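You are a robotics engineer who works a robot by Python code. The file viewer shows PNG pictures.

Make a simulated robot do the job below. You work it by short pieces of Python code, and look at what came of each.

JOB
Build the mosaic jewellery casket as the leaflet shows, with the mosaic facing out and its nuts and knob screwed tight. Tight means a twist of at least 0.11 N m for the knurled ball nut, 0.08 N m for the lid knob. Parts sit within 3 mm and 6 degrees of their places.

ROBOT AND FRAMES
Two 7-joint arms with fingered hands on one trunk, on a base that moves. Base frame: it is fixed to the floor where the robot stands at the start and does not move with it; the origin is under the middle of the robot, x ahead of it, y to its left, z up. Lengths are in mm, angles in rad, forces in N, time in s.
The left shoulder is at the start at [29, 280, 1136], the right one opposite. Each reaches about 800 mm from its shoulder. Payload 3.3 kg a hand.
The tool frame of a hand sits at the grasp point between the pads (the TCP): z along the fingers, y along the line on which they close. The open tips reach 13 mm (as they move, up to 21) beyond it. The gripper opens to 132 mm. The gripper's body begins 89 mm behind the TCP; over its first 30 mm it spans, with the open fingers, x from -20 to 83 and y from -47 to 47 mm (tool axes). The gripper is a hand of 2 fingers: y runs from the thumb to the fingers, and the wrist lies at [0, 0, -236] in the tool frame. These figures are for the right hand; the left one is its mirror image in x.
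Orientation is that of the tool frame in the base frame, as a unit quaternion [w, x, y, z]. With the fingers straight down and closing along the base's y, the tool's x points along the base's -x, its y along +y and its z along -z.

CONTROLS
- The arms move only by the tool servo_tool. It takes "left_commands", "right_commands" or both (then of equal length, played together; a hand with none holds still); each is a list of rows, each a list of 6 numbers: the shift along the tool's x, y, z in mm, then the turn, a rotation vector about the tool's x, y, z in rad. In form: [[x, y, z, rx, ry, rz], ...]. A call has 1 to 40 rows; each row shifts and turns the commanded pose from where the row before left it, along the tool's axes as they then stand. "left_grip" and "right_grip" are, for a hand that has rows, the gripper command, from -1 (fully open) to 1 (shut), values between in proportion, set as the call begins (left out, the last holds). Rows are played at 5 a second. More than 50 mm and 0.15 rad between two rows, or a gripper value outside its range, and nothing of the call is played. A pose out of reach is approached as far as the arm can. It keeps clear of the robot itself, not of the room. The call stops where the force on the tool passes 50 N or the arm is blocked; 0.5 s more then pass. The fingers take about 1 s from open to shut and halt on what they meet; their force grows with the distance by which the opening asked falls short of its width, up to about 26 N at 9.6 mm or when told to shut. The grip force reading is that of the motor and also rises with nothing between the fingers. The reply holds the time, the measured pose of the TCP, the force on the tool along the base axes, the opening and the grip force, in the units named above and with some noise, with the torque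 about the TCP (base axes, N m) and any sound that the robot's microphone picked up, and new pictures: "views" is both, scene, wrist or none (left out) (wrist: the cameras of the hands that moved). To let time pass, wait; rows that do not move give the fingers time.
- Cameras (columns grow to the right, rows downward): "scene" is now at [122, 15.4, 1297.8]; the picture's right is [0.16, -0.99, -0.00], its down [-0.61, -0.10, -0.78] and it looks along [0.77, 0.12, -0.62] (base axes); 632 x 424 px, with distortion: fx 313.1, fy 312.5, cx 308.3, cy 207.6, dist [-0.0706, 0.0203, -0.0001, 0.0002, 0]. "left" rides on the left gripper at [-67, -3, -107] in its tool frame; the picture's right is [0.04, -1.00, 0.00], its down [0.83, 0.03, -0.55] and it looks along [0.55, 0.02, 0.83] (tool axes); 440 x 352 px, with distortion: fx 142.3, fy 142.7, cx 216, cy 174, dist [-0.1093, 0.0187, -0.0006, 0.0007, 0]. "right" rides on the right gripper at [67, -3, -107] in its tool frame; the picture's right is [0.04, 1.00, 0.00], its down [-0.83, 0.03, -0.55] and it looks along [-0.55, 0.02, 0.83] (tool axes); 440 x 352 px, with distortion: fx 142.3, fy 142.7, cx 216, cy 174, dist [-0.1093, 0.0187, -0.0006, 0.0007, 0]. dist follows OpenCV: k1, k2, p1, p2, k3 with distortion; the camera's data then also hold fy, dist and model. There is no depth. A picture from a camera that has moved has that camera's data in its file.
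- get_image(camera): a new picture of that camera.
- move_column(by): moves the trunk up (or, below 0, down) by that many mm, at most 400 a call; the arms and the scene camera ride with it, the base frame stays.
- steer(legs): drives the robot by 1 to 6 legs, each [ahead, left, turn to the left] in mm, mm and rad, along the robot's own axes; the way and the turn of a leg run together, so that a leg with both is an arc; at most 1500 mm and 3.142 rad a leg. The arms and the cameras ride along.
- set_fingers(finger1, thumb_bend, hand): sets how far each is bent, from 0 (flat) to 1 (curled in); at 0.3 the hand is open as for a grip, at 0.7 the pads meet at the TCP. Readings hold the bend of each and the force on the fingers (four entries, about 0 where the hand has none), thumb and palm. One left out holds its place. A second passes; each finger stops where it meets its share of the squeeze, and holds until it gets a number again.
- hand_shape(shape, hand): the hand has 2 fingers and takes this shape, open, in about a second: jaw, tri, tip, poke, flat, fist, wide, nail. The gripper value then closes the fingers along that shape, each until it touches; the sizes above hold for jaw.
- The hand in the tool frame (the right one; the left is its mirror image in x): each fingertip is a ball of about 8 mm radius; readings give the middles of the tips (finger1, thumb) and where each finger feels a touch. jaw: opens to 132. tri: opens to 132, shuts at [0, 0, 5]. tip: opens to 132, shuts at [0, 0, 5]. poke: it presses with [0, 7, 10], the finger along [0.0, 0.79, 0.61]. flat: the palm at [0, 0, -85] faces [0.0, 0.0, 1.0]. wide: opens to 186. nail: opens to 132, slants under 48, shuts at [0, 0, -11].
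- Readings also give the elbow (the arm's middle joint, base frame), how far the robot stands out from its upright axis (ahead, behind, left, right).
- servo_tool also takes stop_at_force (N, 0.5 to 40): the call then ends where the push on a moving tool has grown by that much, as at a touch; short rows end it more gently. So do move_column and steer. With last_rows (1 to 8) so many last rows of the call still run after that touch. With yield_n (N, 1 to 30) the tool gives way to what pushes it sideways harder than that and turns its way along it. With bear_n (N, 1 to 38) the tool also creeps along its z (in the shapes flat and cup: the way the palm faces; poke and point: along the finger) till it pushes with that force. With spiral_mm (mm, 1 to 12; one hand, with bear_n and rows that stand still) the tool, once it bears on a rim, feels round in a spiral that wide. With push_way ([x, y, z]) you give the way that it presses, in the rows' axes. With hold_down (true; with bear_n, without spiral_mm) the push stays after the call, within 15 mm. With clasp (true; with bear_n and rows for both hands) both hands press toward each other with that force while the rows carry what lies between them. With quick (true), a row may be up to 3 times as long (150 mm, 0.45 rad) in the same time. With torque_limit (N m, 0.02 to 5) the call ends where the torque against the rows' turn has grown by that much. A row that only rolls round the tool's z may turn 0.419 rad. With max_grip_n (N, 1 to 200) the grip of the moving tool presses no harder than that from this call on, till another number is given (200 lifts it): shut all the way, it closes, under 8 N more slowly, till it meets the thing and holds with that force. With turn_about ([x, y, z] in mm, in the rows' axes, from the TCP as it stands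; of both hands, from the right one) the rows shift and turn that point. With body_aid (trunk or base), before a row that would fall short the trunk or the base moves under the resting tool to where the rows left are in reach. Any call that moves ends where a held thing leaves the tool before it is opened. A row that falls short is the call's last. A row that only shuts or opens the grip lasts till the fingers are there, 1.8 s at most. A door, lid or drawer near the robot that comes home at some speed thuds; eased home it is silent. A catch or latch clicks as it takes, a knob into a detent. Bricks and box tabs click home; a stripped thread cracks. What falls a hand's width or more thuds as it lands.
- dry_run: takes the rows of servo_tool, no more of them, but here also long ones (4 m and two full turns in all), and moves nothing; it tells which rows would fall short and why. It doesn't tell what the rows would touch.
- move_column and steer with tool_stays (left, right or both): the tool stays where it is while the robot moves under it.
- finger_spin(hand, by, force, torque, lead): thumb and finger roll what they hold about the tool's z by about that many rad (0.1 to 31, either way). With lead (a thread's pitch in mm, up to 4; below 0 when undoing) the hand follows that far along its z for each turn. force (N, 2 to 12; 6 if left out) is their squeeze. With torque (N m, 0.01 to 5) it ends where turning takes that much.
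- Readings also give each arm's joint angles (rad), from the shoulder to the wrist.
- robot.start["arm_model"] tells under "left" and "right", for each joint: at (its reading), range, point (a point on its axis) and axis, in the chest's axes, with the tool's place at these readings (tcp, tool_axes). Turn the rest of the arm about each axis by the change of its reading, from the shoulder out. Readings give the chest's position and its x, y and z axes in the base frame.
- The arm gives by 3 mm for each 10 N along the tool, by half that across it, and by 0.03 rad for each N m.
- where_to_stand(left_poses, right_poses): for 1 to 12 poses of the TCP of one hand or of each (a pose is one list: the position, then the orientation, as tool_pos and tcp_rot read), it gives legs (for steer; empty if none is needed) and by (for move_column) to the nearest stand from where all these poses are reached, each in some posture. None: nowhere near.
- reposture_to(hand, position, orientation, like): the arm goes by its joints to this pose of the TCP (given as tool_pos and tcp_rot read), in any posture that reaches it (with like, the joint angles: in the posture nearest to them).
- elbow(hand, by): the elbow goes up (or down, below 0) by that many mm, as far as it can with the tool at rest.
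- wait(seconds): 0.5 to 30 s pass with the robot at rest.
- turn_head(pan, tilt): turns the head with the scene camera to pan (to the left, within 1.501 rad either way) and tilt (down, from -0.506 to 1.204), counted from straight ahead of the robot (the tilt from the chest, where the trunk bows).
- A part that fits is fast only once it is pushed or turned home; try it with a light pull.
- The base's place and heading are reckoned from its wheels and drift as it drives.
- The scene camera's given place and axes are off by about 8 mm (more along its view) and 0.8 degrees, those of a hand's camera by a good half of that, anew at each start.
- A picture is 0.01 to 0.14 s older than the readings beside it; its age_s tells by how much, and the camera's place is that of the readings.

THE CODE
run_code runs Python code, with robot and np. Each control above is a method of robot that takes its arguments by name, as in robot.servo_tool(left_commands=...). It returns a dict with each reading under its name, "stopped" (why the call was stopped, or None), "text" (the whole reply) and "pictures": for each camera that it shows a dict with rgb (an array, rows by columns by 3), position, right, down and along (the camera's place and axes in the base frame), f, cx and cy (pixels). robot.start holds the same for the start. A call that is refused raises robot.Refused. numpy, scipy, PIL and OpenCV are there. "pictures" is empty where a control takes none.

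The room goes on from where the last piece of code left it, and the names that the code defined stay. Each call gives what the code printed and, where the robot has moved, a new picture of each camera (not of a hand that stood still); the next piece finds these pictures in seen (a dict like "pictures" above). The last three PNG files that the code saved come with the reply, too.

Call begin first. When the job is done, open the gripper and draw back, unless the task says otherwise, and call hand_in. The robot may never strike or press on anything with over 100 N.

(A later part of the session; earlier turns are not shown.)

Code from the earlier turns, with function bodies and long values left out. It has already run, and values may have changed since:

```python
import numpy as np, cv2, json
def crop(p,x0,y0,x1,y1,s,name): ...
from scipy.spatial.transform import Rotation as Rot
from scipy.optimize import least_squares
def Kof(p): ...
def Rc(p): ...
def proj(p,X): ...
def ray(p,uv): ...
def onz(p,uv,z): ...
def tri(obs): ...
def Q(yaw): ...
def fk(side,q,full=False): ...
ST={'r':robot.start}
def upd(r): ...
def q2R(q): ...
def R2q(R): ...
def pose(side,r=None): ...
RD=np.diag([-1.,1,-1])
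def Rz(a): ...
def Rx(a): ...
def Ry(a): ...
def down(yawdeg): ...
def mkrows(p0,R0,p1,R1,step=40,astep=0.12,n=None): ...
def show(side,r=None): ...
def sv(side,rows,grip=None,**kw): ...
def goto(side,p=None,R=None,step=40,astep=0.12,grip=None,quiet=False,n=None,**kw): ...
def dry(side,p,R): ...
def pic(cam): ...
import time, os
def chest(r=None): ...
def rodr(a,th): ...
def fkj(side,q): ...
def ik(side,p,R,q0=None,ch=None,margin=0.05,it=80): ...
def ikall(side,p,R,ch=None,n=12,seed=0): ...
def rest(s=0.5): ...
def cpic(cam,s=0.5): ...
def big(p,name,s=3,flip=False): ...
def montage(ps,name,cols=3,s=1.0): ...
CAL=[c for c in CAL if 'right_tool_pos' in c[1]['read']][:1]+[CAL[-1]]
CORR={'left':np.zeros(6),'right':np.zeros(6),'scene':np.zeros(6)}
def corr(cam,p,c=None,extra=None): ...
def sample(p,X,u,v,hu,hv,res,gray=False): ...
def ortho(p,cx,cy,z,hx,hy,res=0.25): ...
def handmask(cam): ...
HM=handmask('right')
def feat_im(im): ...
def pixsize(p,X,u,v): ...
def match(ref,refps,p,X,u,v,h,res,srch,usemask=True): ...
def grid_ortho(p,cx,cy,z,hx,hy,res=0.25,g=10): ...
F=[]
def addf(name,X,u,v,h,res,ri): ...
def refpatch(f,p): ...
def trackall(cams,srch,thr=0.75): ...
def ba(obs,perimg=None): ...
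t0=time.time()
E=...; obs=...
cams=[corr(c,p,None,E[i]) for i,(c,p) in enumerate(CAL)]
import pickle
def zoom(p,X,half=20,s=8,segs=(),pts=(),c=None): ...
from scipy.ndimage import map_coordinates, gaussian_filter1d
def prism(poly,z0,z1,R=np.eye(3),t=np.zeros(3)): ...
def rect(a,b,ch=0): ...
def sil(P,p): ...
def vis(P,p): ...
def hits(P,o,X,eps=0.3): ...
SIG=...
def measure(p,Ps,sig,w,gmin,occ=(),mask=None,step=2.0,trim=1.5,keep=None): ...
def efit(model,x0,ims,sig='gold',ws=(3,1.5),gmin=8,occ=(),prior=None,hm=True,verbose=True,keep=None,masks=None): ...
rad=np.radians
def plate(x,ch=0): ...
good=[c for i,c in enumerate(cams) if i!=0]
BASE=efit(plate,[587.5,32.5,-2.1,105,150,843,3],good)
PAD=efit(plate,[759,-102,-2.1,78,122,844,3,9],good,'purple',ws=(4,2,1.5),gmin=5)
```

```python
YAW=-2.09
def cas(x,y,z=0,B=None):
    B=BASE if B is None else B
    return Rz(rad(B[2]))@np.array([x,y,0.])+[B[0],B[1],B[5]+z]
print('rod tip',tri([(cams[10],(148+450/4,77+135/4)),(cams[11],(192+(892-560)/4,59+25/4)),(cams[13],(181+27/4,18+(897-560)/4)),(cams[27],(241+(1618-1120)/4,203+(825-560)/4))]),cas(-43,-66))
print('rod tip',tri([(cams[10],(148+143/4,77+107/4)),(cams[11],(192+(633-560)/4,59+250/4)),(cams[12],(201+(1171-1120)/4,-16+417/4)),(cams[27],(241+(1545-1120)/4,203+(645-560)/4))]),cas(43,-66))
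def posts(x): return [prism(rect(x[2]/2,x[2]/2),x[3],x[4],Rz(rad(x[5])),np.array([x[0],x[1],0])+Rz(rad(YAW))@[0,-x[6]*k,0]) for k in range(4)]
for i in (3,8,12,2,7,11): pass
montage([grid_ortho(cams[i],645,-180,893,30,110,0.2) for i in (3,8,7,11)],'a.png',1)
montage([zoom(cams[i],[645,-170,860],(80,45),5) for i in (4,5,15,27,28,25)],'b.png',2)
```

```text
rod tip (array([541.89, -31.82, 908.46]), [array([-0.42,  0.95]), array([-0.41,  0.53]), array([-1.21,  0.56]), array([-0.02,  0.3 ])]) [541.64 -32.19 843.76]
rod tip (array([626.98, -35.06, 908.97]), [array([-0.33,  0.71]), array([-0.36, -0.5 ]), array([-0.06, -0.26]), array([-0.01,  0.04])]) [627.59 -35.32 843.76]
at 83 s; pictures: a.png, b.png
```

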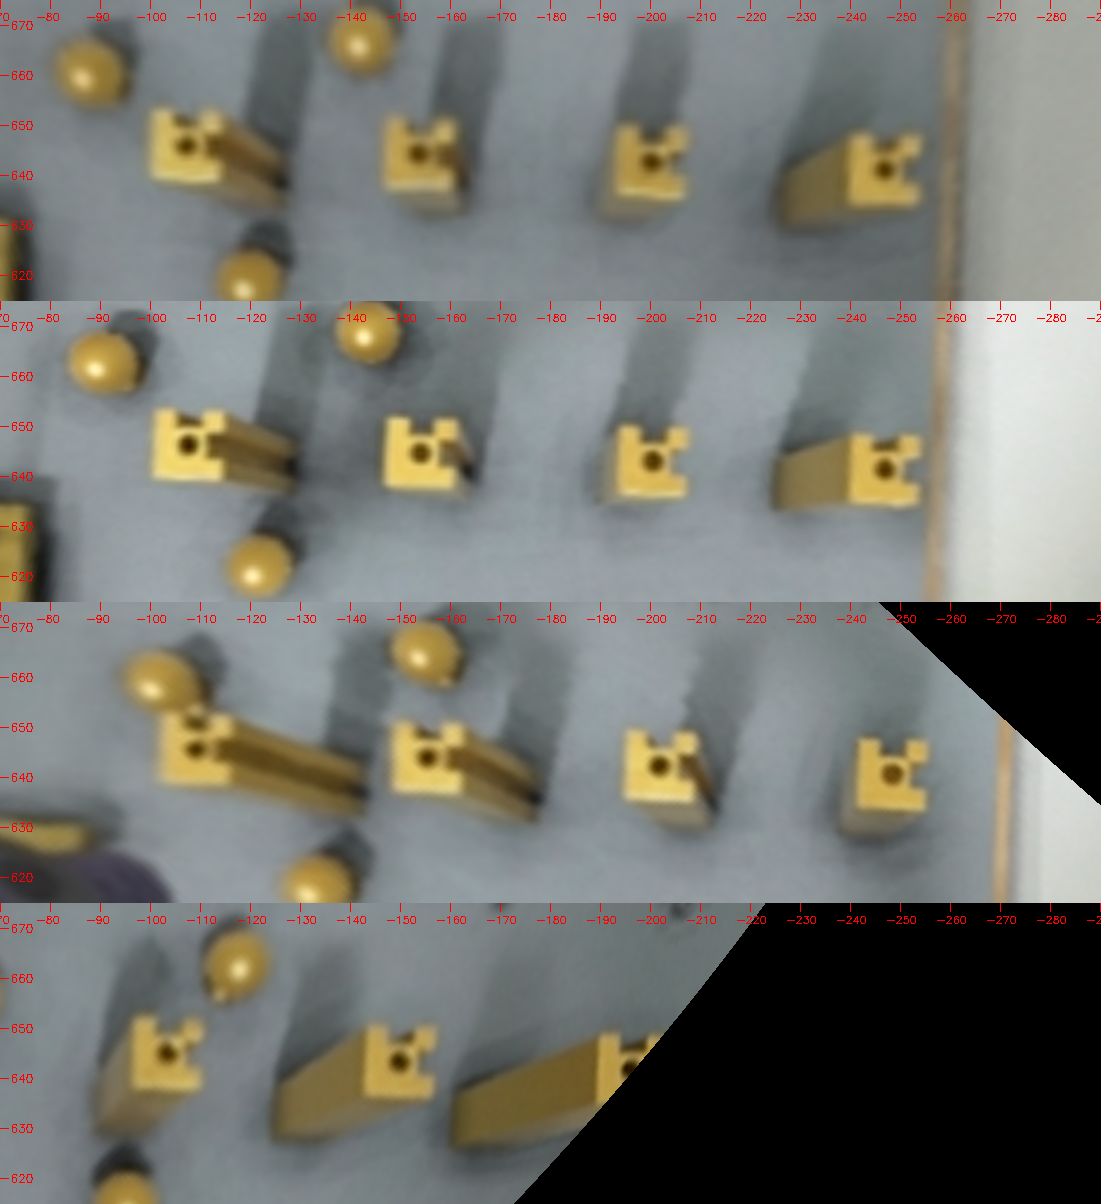

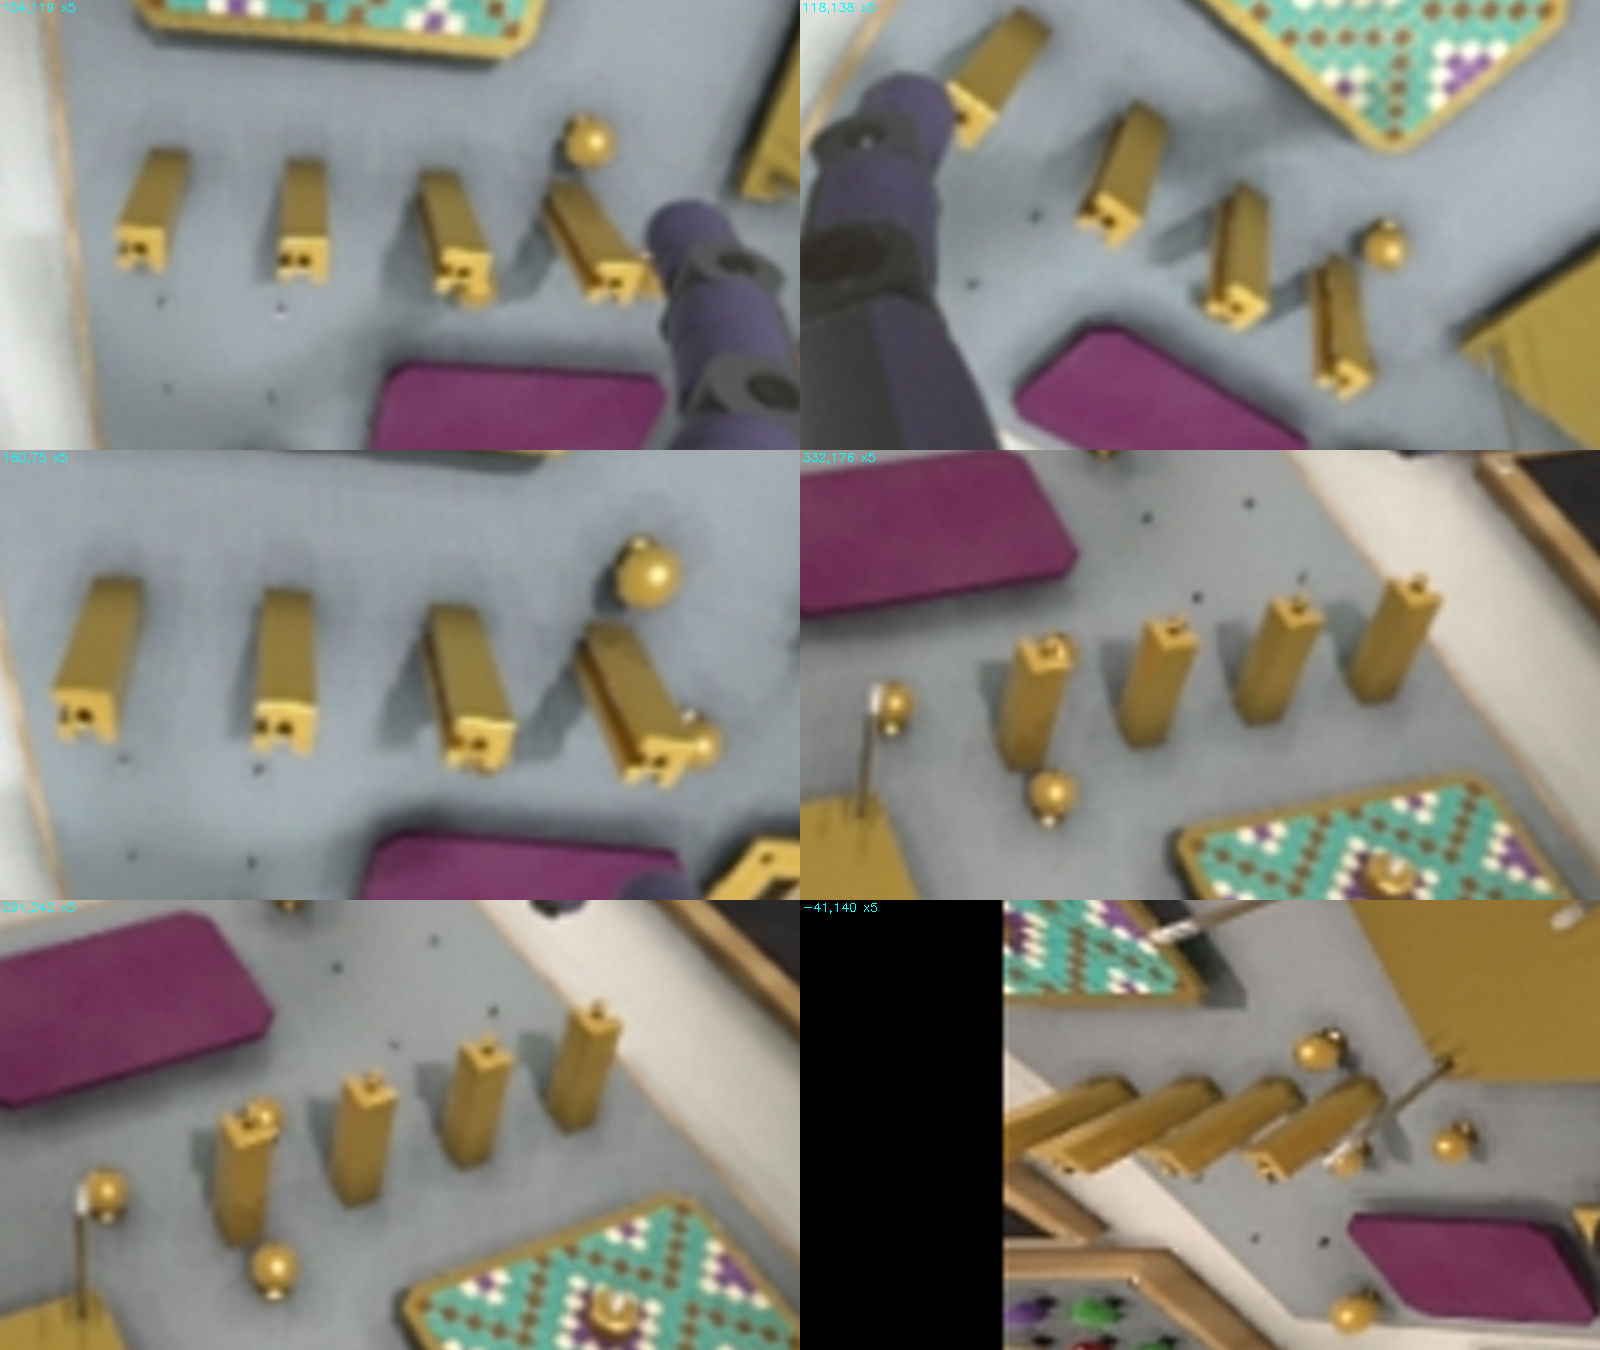

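```python
PO=efit(posts,[646,-105.5,15,833,888,-2.1,48],[cams[i] for i in (1,3,4,5,7,8,9,11,12,14,15,16,26,27,28,29)],ws=(3,1.5,1))
def ballfit(X,r,ims,sig='gold',w=2.5,verbose=True,occ=(),fixr=None,fixz=None,gmin=8):
    x=np.r_[X,r].astype(float)
    for w_ in (w,1.2):
        M=[]
        for p in ims:
            S=SIG[sig](p['rgb'].astype(np.float32)); H,W=S.shape
            def rim(x,p,ang):
                d=x[:3]-p['position']; D=np.linalg.norm(d); d/=D; a=np.cross(d,p['right']); a/=np.linalg.norm(a); b=np.cross(d,a); r=x[3]
                return x[:3]-d*r*r/D+r*np.sqrt(1-r*r/D/D)*(np.cos(ang)[:,None]*a+np.sin(ang)[:,None]*b)
            if (x[:3]-p['position'])@p['along']<20: continue
            ang=np.arange(24)*np.pi/12; Xr=rim(x,p,ang); q=proj(p,Xr); tt=proj(p,rim(x,p,ang+.01))-q; tt/=np.linalg.norm(tt,axis=1,keepdims=True); nn=np.c_[tt[:,1],-tt[:,0]]; nn*=np.sign((nn*(q-q.mean(0))).sum(1))[:,None]
            ok=(q[:,0]>5)&(q[:,0]<W-5)&(q[:,1]>5)&(q[:,1]<H-5)&((Xr[:,2]-x[2])>-0.6*x[3])
            for O in occ: ok&=~hits(O,p['position'],Xr)
            if p['cam']!='scene' and p.get('open',True): ok&=HM[q[:,1].clip(0,H-1).astype(int),q[:,0].clip(0,W-1).astype(int)]==0
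            ds=np.arange(-w_-1,w_+1.01,.25); L=[]
            for i in np.where(ok)[0]:
                z=q[i]+ds[:,None]*nn[i]; g=-gaussian_filter1d(map_coordinates(S,[z[:,1],z[:,0]],order=1),2.0,order=1)*4; j=g[4:-4].argmax()+4
                if g[j]<gmin or j in (4,len(g)-5): continue
                den=g[j-1]-2*g[j]+g[j+1]; dj=0.5*(g[j-1]-g[j+1])/den if den<0 else 0
                L.append((ang[i],q[i]+(ds[j]+dj*.25)*nn[i],nn[i]))
            if L: M.append((p,np.array([l[0] for l in L]),np.array([l[1] for l in L]),np.array([l[2] for l in L])))
        x0=x.copy()
        def res(x):
            o=[((proj(p,rim(x,p,a))-q)*n).sum(1) for p,a,q,n in M]+[(x-x0)*0.02]
            if fixr: o.append([(x[3]-fixr)*2])
            if fixz: o.append([(x[2]-fixz)*2])
            return np.concatenate(o)
        s=least_squares(res,x,loss='cauchy',f_scale=0.3); x=s.x
    if verbose: print('ball',x,len(s.fun),round(float(np.median(abs(s.fun))),2))
    return x
PS=posts(PO)
NUT=[]
for uvp in [[(cams[2],(301/1.25,61/1.25)),(cams[27],(332+93/5,176+(703-450)/5))],[(cams[2],(236/1.25,66/1.25)),(cams[8],(228/1.25,(916-880)/1.25))],[(cams[8],(205/1.25,(988-880)/1.25)),(cams[27],(332+253/5,176+(793-450)/5))],[(cams[10],(148+104/4,77+397/4)),(cams[27],(241+62/4,203+178/4))]]:
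    X,e=tri(uvp); NUT.append(ballfit(X,8,good,occ=PS))
X,e=tri([(cams[2],(189/1.25,163/1.25)),(cams[27],(292+378/5,137+168/5))]); KNOB=ballfit(X,10,good)
montage([zoom(cams[i],NUT[k][:3],12,14,pts=[NUT[k][:3]]) for i,k in [(27,2),(28,2),(25,2),(25,0),(4,2),(9,2),(23,0),(23,1),(2,3),(12,3),(7,1),(3,3)]]+[zoom(cams[i],KNOB[:3],12,14) for i in (27,22,26)],'a.png',5)
```

```text
fit [ 647.17 -105.1    13.31  832.23  886.1    -2.47   48.05] sd [0.03 0.04 0.03 0.13 0.16 0.38 0.02] n 1440 med 0.17
ball [673.7  -64.36 841.94   7.45] 501 0.14
ball [ 681.84 -133.55  841.33    7.47] 440 0.15
ball [ 620.38 -104.95  841.71    7.42] 545 0.11
ball [669.69 109.97 842.51   7.38] 568 0.12
ball [ 798.78 -210.4   846.5     9.88] 209 0.09
at 83 s; pictures: a.png
```

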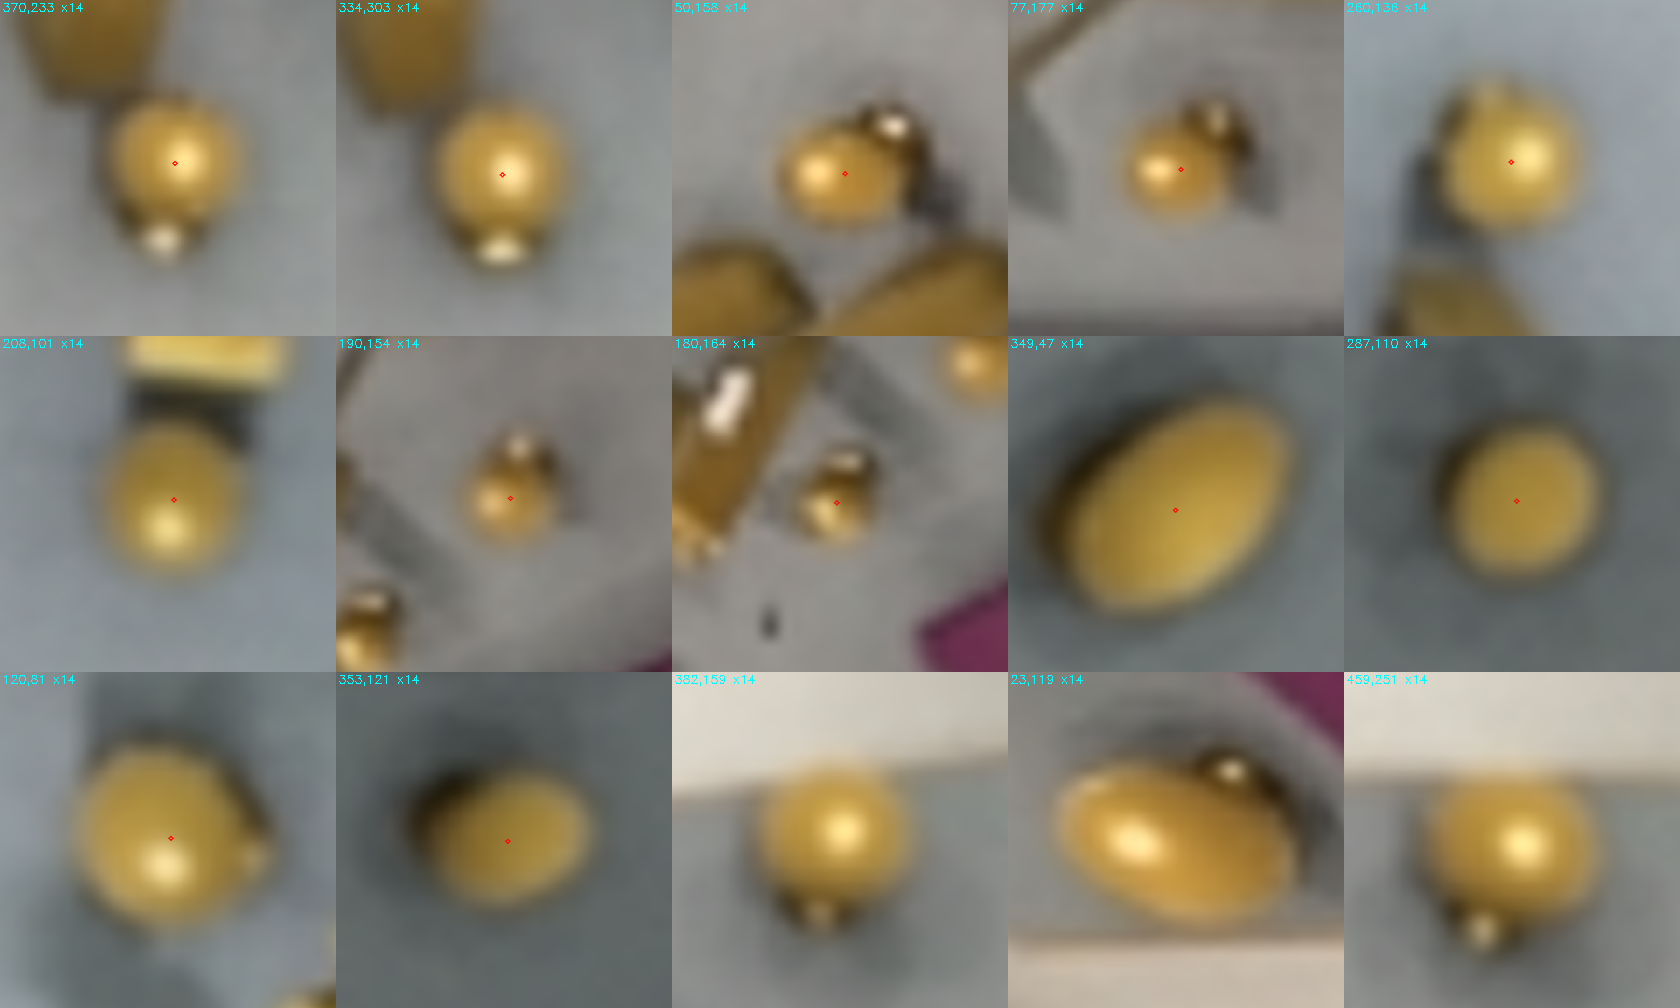

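```python
def slab(x): return [prism(rect(x[3]/2,x[4]/2),x[5]-x[6],x[5],Rz(rad(x[2])),[x[0],x[1],0])]
montage([zoom(cams[i],[660,235,850],(100,80),4) for i in (17,19,21,25)],'a.png',2)
for a,b,c in [((108/6+100,815/6+230),None,None)]: pass
S29=cams[29]
print(onz(S29,[(229,277),(284,283),(236,253),(286,258),(230,230),(305,238)],858))
montage([zoom(cams[i],[660,235,850],(70,85),6) for i in (29,26)],'b.png',2)
```

```text
[[545.8  276.34 858.  ]
 [544.21 193.23 858.  ]
 [588.58 276.12 858.  ]
 [587.19 196.25 858.  ]
 [632.37 297.25 858.  ]
 [628.13 170.67 858.  ]]
at 83 s; pictures: a.png, b.png
```

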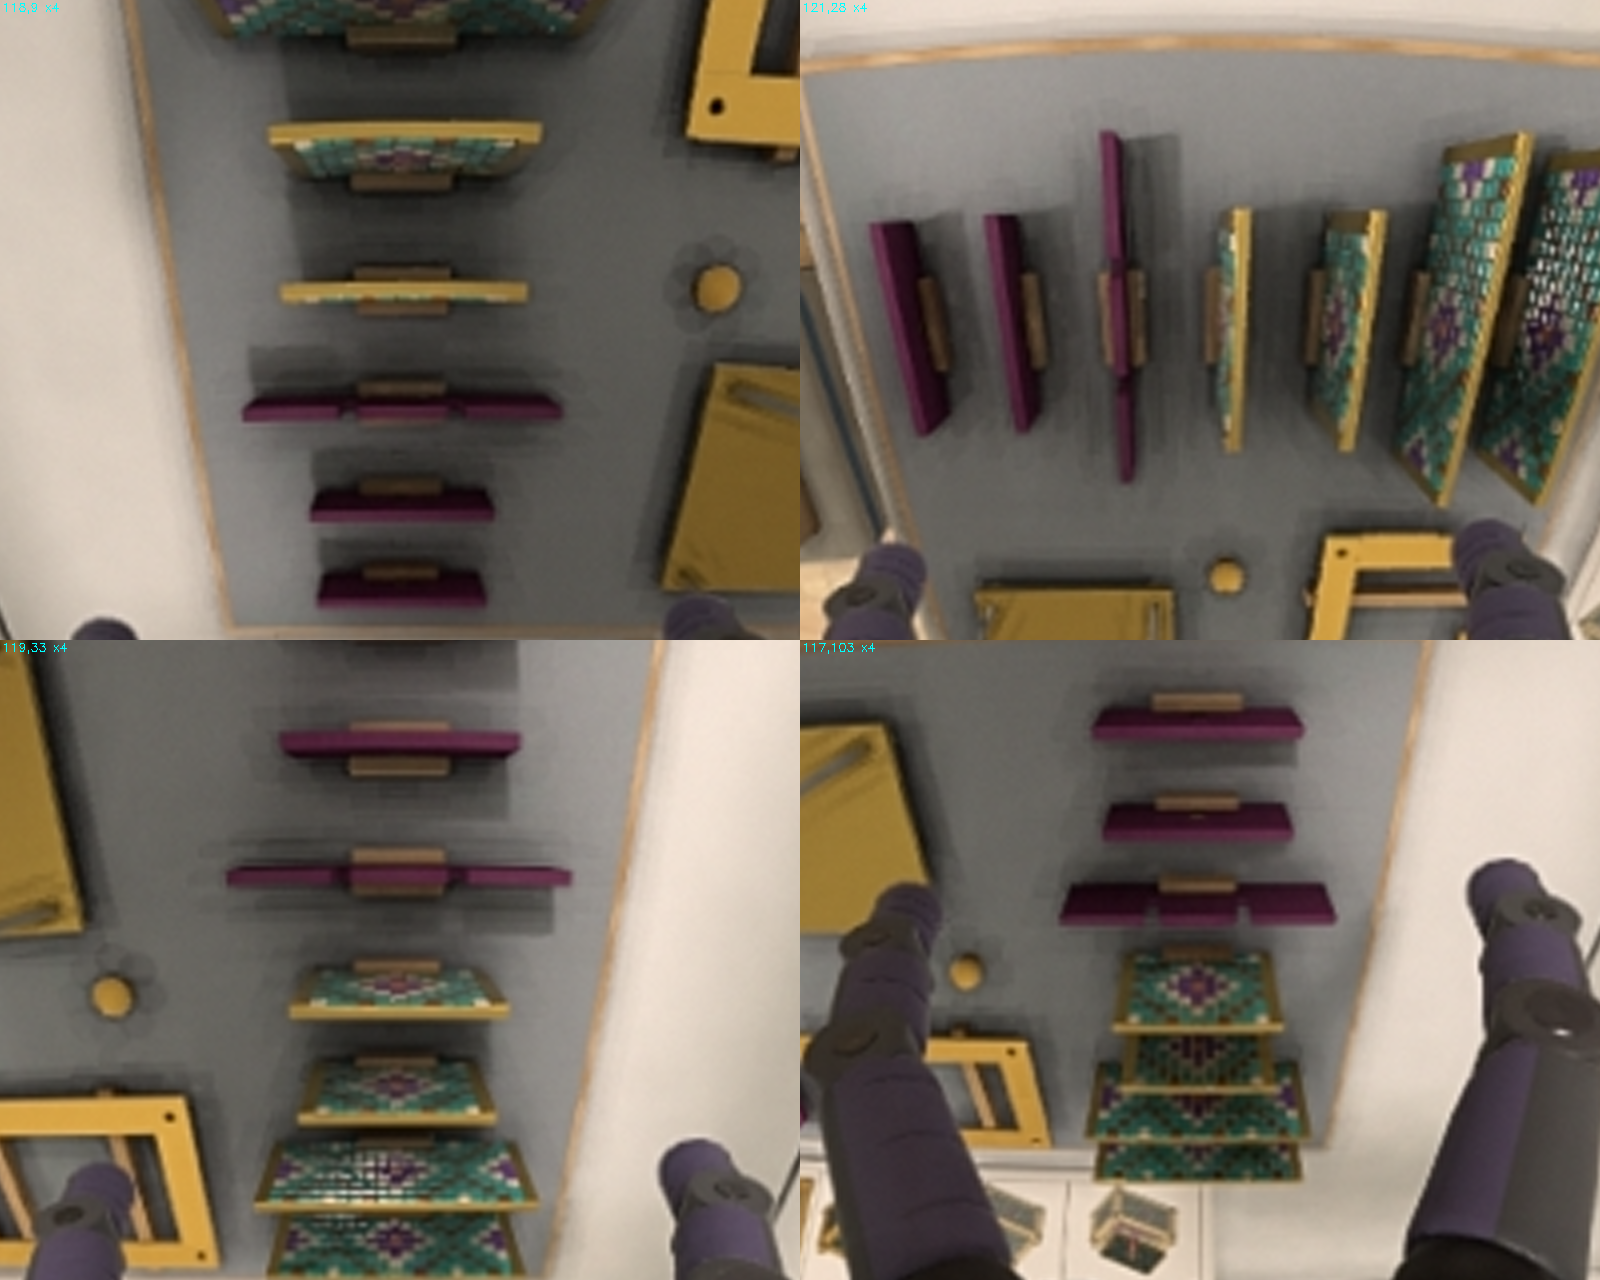

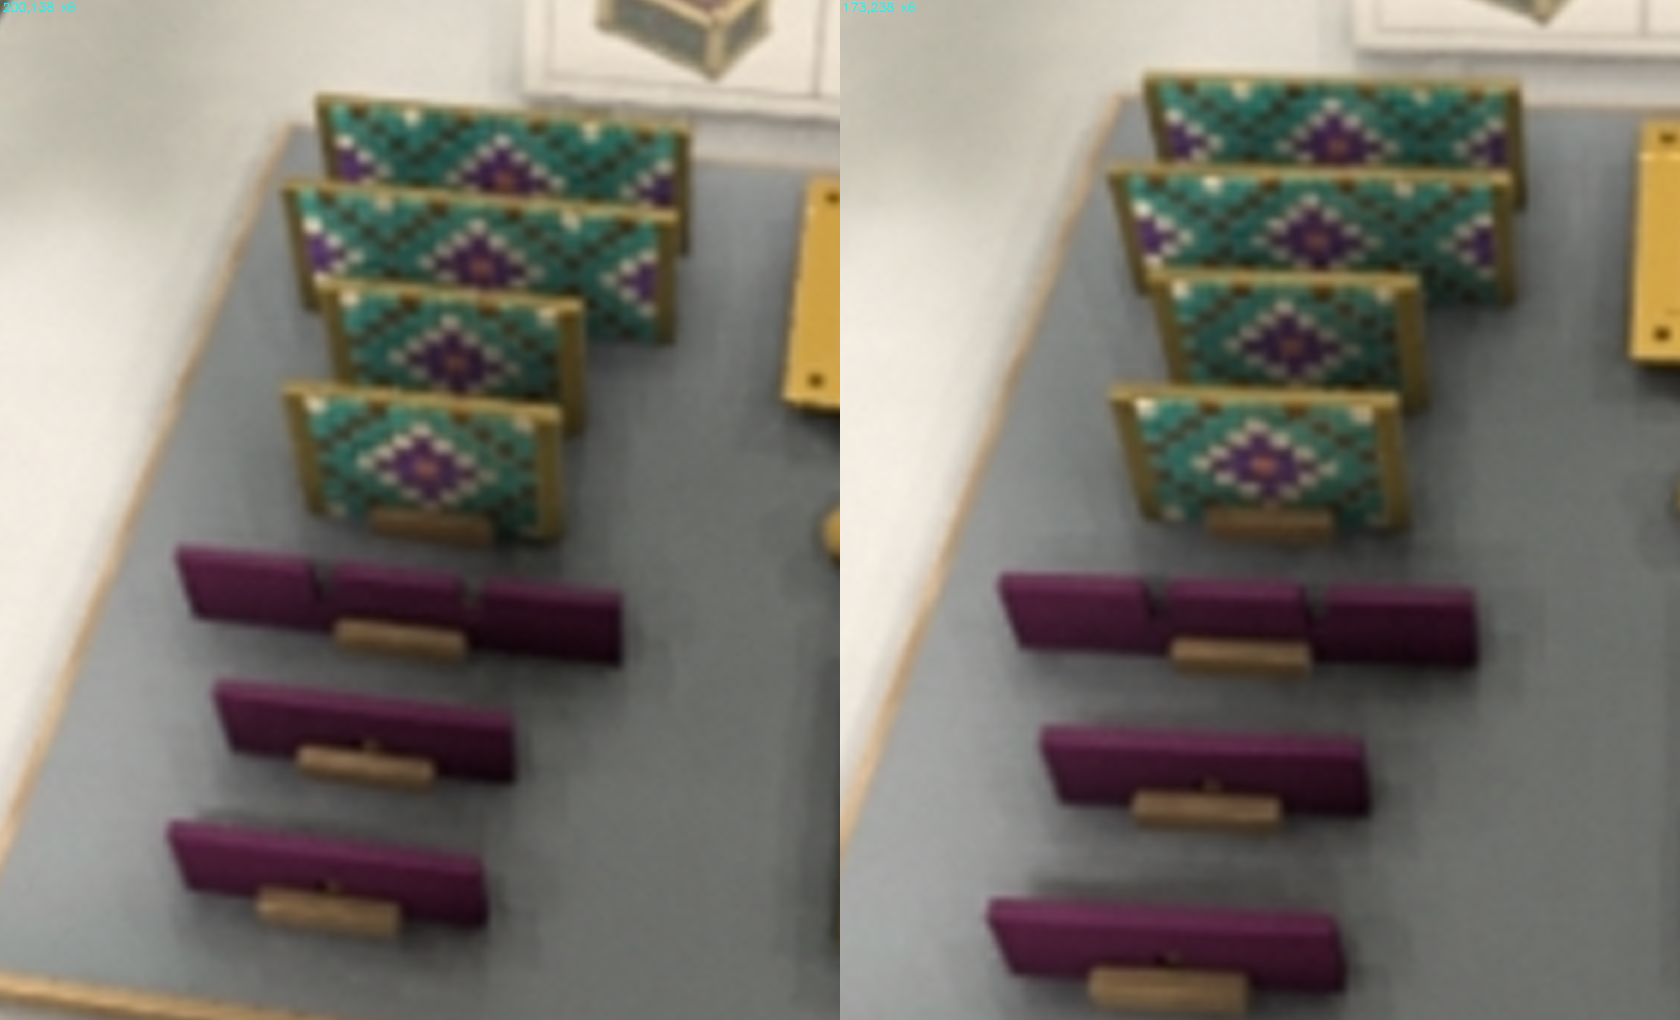

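```python
LI=[cams[i] for i in list(range(17,30))+[10,12]]
DIV=[efit(slab,x0,LI,'purple',ws=(3,1.5,1.2),gmin=3) for x0 in ([545,235,-2.1,6,80,858,27],[588,235,-2.1,6,80,858,27],[630,234,-2.1,6,126,858,27])]
pt=lambda c,x0,y0,s,u,v:(cams[c],(x0+u/s,y0+v/s))
print(tri([pt(17,118,9,4,281,292),pt(19,121,28,4,1243-800,209),pt(21,119,33,4,508,1012-640)]))
print(tri([pt(17,118,9,4,528,292),pt(19,121,28,4,1234-800,451),pt(21,119,33,4,290,1012-640)]))
print(tri([pt(17,118,9,4,270,134),pt(19,121,28,4,1380-800,210),pt(21,119,33,4,496,1118-640)]))
print(tri([pt(17,118,9,4,542,133),pt(19,121,28,4,1347-800,451),pt(21,119,33,4,299,1118-640)]))
print(tri([pt(19,121,28,4,1527-800,134),pt(21,119,33,4,537,1207-640),pt(29,200,138,6,284,187)]))
print(tri([pt(19,121,28,4,1443-800,505),pt(21,119,33,4,256,1207-640),pt(29,200,138,6,677,215)]))
```

```text
fit [544.59 238.09  -2.23   3.5   78.75 862.    28.5 ] sd [0.03 0.11 0.06 0.2  0.26 0.24 0.6 ] n 670 med 0.24
fit [586.24 236.45  -1.98   3.56  78.21 862.2   22.01] sd [0.03 0.12 0.07 0.09 0.24 0.13 0.27] n 745 med 0.23
fit [628.56 235.08  -1.82   4.28 123.69 861.21  28.17] sd [0.04 0.12 0.04 0.09 0.24 0.13 0.25] n 1141 med 0.29
(array([671.97, 272.19, 888.85]), [array([0.28, 0.18]), array([-0.03, -0.36]), array([-0.06,  0.2 ])])
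(array([669.06, 195.42, 888.97]), [array([-0.18, -0.13]), array([-0.15,  0.03]), array([-0.13,  0.06])])
(array([713.8 , 270.89, 887.01]), [array([0.09, 0.05]), array([-0.04, -0.13]), array([-0.03,  0.08])])
(array([710.68, 193.44, 887.78]), [array([-0.31, -0.  ]), array([-0.09, -0.03]), array([-0.23,  0.1 ])])
(array([758.48, 292.32, 883.04]), [array([ 0.34, -0.57]), array([-0.33, -0.45]), array([ 0.04, -0.3 ])])
(array([752.99, 168.98, 885.77]), [array([ 0.18, -0.04]), array([-0.24, -0.03]), array([-0.18,  0.09])])
at 83 s; pictures: none, as the robot has not moved
```

```python
upd(robot.turn_head(pan=-0.3,tilt=0.6))
goto('right',[560,20,1080],down(0))
out=[]
def fing(side):
    r=ST['r']; print(r[side+'_shape'],r[side+'_finger_gap'],r[side+'_fingertips'],r[side+'_bend'],r[side+'_grasp_force'],r[side+'_finger forces'])
def grip(side,g,n=1,**kw):
    r=sv(side,[[0]*6]*n,g,**kw); return r
for sh in ('jaw','tip','nail'):
    upd(robot.hand_shape(shape=sh,hand='right'))
    for g in (-0.4,0.3,0.7,0.93):
        grip('right',g); rest(); fing('right'); p=corr('scene',pic('scene')); tp,R=pose('right')
        out.append(sample(p,tp+[0,0,45],[0,-1,0],[0,0,-1],80,70,0.4)[0])
montage(out,'a.png',4)
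```

```text
t=86.9 right p=[ 559.8   19.  1081.9] ypr=[ 0.46 -0.    0.11] F=[-0.4, -0.4, -0.6] M=[0.0, 0.0, -0.01] gap=131.6 gf=0.1 stop=None
jaw 92.5 [[0.4, 54.4, 4.5], [-0.4, -55.2, 5.2]] [0.42, 0.42] 0.1 [0.0, 0.1, 0.0, 0.0, 0.0, 0.0]
jaw 44.9 [[-0.4, 31.1, 4.7], [-0.4, -30.7, 5.5]] [0.56, 0.56] 0.0 [0.0, 0.0, 0.0, 0.0, 0.0, 0.0]
jaw 19.4 [[-0.5, 17.3, 5.4], [0.8, -18.1, 5.4]] [0.64, 0.64] 0.0 [0.1, 0.1, 0.1, 0.0, 0.0, 0.1]
jaw 5.0 [[0.9, 9.8, 5.0], [1.2, -10.9, 4.1]] [0.69, 0.68] 0.0 [0.1, 0.0, 0.1, 0.0, 0.0, 0.1]
tip 91.3 [[-0.1, 53.4, 5.0], [-0.2, -55.1, 5.0]] [0.42, 0.43] 0.0 [0.0, 0.1, 0.1, 0.1, 0.0, 0.1]
tip 46.8 [[0.2, 30.8, 4.8], [0.3, -31.6, 4.0]] [0.56, 0.55] 0.1 [0.1, 0.0, 0.0, 0.1, 0.0, 0.0]
tip 19.8 [[-0.1, 16.5, 4.7], [0.2, -18.4, 4.1]] [0.64, 0.64] 0.0 [0.0, 0.0, 0.1, 0.1, 0.0, 0.0]
tip 4.0 [[-0.6, 9.8, 5.5], [-0.2, -10.4, 4.4]] [0.69, 0.69] 0.0 [0.0, 0.0, 0.1, 0.0, 0.1, 0.1]
nail 91.2 [[0.1, 53.9, 6.5], [-0.4, -54.4, 3.9]] [0.42, 0.43] 0.1 [0.0, 0.0, 0.1, 0.0, 0.1, 0.1]
nail 47.5 [[0.6, 31.2, -10.7], [0.5, -31.7, -10.9]] [0.6, 0.4] 0.0 [0.0, 0.0, 0.1, 0.0, 0.0, 0.1]
nail 20.2 [[0.6, 17.8, -11.4], [-0.4, -18.6, -11.9]] [0.7, 0.53] 0.0 [0.1, 0.0, 0.1, 0.0, 0.0, 0.0]
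nail 4.9 [[-0.6, 10.4, -10.6], [-0.9, -11.0, -11.1]] [0.73, 0.59] 0.1 [0.0, 0.0, 0.1, 0.0, 0.1, 0.1]
at 112 s; pictures: scene, right, a.png
```

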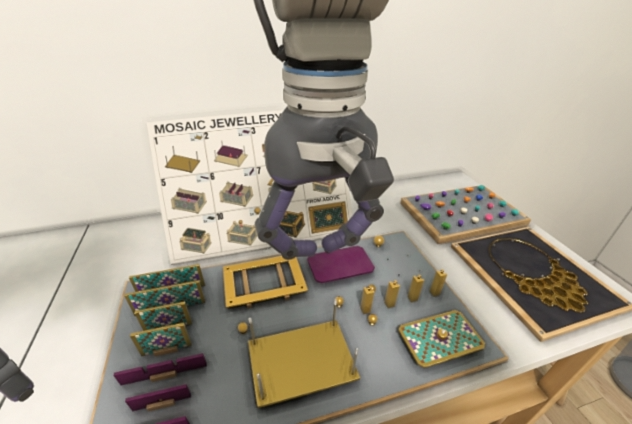

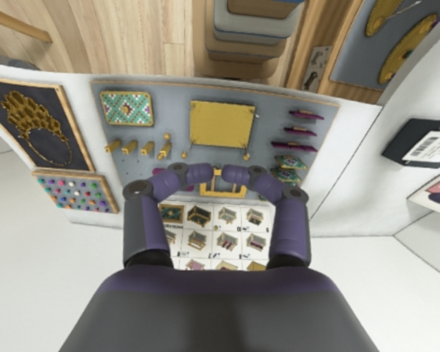

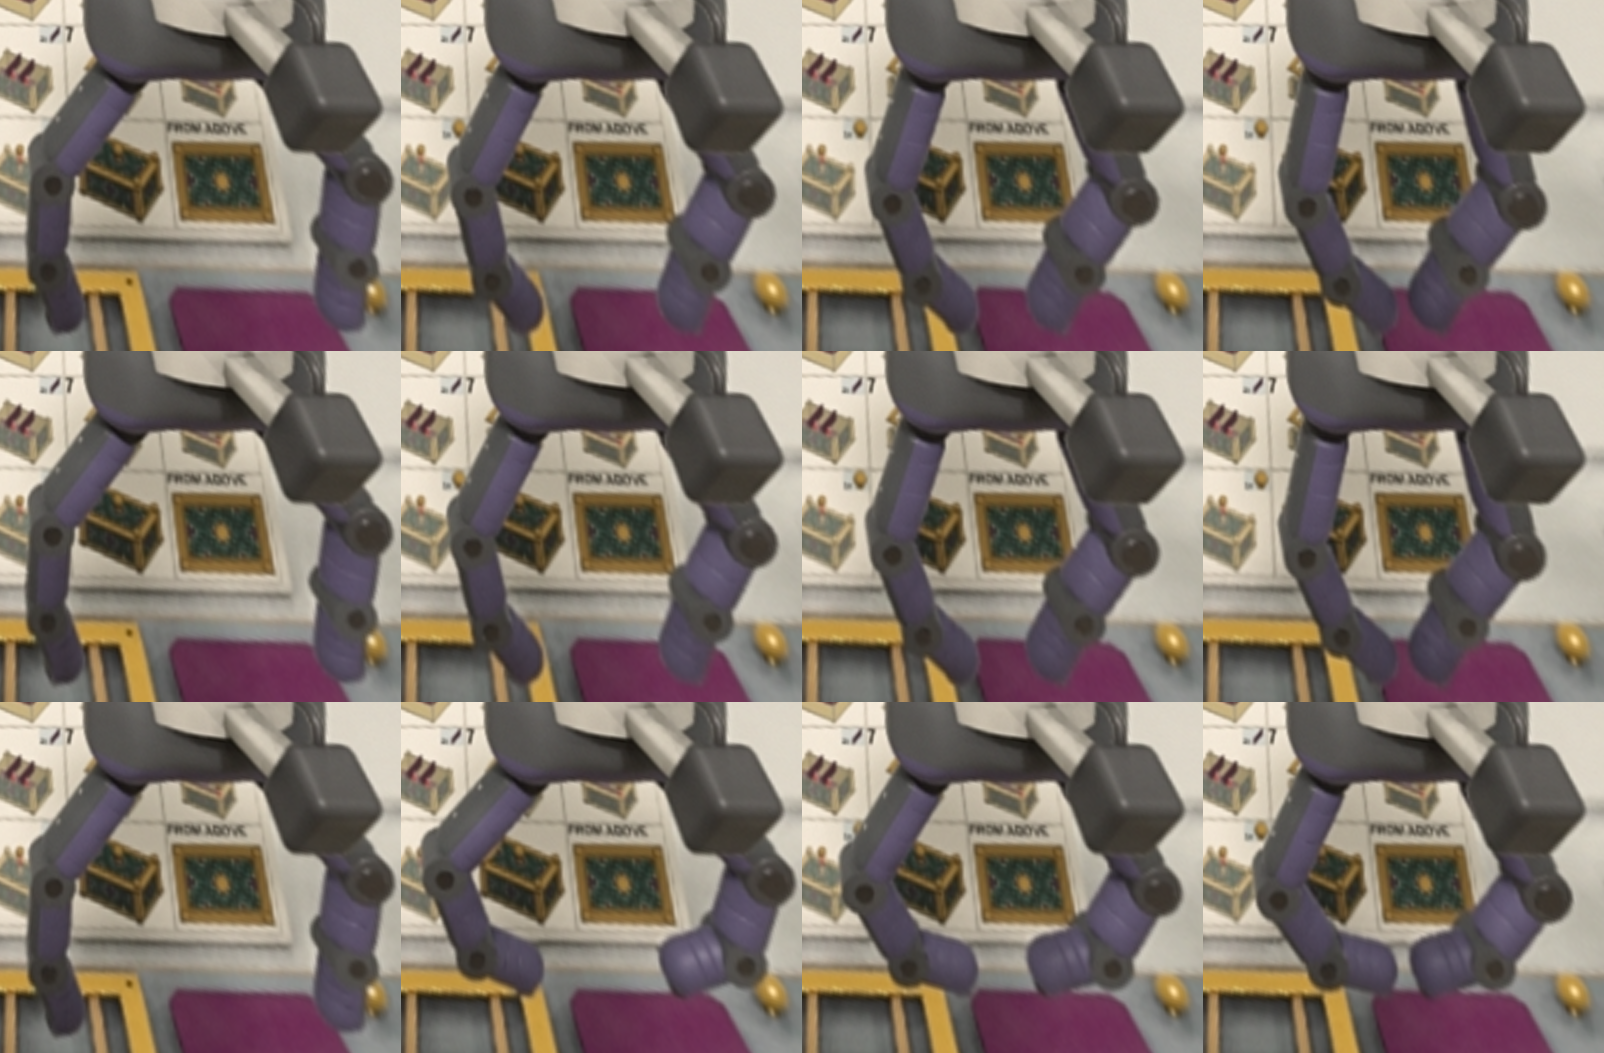

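```python
upd(robot.hand_shape(shape='jaw',hand='right'))
W={'R':np.eye(3),'t':np.zeros(3)}   # odometry -> map
def tomap(p,R): return W['R']@p+W['t'], W['R']@R
def toodo(p,R): return W['R'].T@(np.array(p,float)-W['t']), W['R'].T@R
def mpose(side): return tomap(*pose(side))
def wcam(q):
    q=dict(q); q['position']=W['R']@q['position']+W['t']
    for k in('right','down','along'): q[k]=W['R']@q[k]
    return q
def addx(q,e):
    q=dict(q); q['position']=q['position']+e[:3]; R=Rot.from_rotvec(e[3:]).as_matrix()
    for k in('right','down','along'): q[k]=R@q[k]
    return q
# nominal mounts, from the calibration pictures
MOUNT={}
for s in('left','right'):
    L=[(pose(s,p['read']),p) for c,p in CAL if c==s]
    Rm=Rot.from_matrix([tp[1].T@Rc(p).T for tp,p in L]).mean().as_matrix(); tm=np.mean([tp[1].T@(p['position']-tp[0]) for tp,p in L],0)
    c=CORR[s]; MOUNT[s]=(tm+Rm@c[:3], Rm@Rot.from_rotvec(c[3:]).as_matrix()); print(s,tm,MOUNT[s][0])
def tool_of(q):
    tm,Rm=MOUNT[q['cam']]; R=Rc(q).T@Rm.T; return q['position']-R@tm,R
def shot(cam,n=1,s=0.5):
    if s: rest(s)
    ps=[robot.get_image(camera=cam)['pictures'][cam] for i in range(n)]; p=ps[-1]
    if n>1: p['rgb']=np.mean([a['rgb'].astype(np.float32) for a in ps],0).round().astype(np.uint8)
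    return wcam(corr(cam,p))
def loc(q,srch=4,sp=0.7,sa=0.1,verbose=True,thr=0.8,usemask=True):
    e=np.zeros(6)
    for s_ in (srch,2.4):
        qq=addx(q,e); O=[]
        for f in F:
            if not f['on']: continue
            s=f['res']*round(s_*(1.5 if f['name'].startswith('leaf') else 1)/f['res'])
            m=match(f['ref'],f['rp'],qq,f['X'],f['u'],f['v'],f['h'],f['res'],s,usemask)
            if m and m[1]>thr: O.append((f['X'],m[0],f['name']))
        if not O:
            if verbose: print('loc',q['cam'],'no landmarks')
            return q
        X=np.array([o[0] for o in O]); U=np.array([o[1] for o in O])
        sc=np.r_[[sp]*3,[rad(sa)]*3]
        s=least_squares(lambda x:np.r_[(proj(addx(q,x*sc),X)-U).ravel(),x*0.1],e/sc,loss='cauchy',f_scale=0.25); e=s.x*sc
    r=np.linalg.norm(s.fun[:-6].reshape(-1,2),axis=1)
    if verbose: print('loc',q['cam'],len(O),'d',e[:3],np.degrees(e[3:]),'med',round(float(np.median(r)),2))
    return addx(q,e)
def mv(side,p=None,R=None,step=40,astep=0.12,grip=None,quiet=True,n=None,**kw):
    p0,R0=mpose(side); p=p0 if p is None else np.array(p,float); R=R0 if R is None else R
    po,Ro=toodo(p,R); return goto(side,po,Ro,step,astep,grip,quiet,n,**kw)
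def mshow(side):
    r=ST['r']; p,R=mpose(side); e=Rot.from_matrix(R@RD.T).as_euler('ZYX',degrees=True)
    print(f"t={r['t']} {side} p={p} ypr={e} F={r[side+'_force']} M={r[side+'_moment']} gap={r[side+'_finger_gap']} gf={r[side+'_grasp_force']} stop={r['stopped']}")
def mdry(side,p,R): return dry(side,*toodo(p,R)).split('\n')[0]
G=lambda gap:1-gap/66.
print(mdry('right',[760.2,-102.3,849],down(87.9)))
mv('right',[700,-90,980],down(87.9)); mv('right',[760.2,-102.3,900],down(87.9),grip=G(100))
for i in range(5):
    rest(); mshow('right'); mv('right',[760.2,-102.3,900],down(87.9))
q=shot('right'); ql=loc(q); print(tool_of(q)[0],tool_of(ql)[0]); print(ST['r']['right_joint angles'])
efit(lambda x:plate(np.r_[x,PAD[3:]]),PAD[:3],[q],'purple',gmin=5)
big(q,'a.png',3)
```

```text
left [ -66.44   -2.48 -107.32] [ -72.81   -1.2  -114.37]
right [  66.86   -2.61 -106.92] [  67.97   -4.12 -113.88]
every row is in reach
t=118.4 right p=[753.1 -99.3 906.2] ypr=[88.22 -0.16  0.  ] F=[0.1, 0.1, -0.5] M=[0.04, 0.01, -0.02] gap=99.3 gf=0.2 stop=None
t=119.5 right p=[ 756.3 -100.2  902.3] ypr=[87.73  0.    0.16] F=[0.2, -0.2, -0.9] M=[-0.03, 0.01, 0.01] gap=99.3 gf=0.0 stop=None
t=120.5 right p=[ 757.6 -100.4  901. ] ypr=[87.73  0.    0.16] F=[0.2, 1.1, -0.3] M=[0.0, 0.0, 0.01] gap=99.3 gf=0.0 stop=None
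t=121.7 right p=[ 758.9 -101.3  899.6] ypr=[88.22 -0.33 -0.48] F=[-0.3, 0.2, -0.6] M=[0.01, -0.01, -0.03] gap=99.3 gf=0.0 stop=None
t=122.4 right p=[ 758.9 -101.3  899.6] ypr=[88.22 -0.33 -0.48] F=[0.3, 0.2, 0.0] M=[-0.03, -0.01, 0.01] gap=99.3 gf=0.0 stop=None
loc right 9 d [-0.66 -0.82 -0.65] [ 0.08 -0.21  0.03] med 0.13
[758.87 -99.73 900.33] [ 758.59 -100.4   899.78]
[1.911, -0.047, -2.525, 0.627, -1.154, 0.941, -0.801]
fit [ 760.38 -101.73   -1.88] sd [0.1  0.07 0.13] n 135 med 0.29
at 123 s; pictures: scene, right, a.png
```

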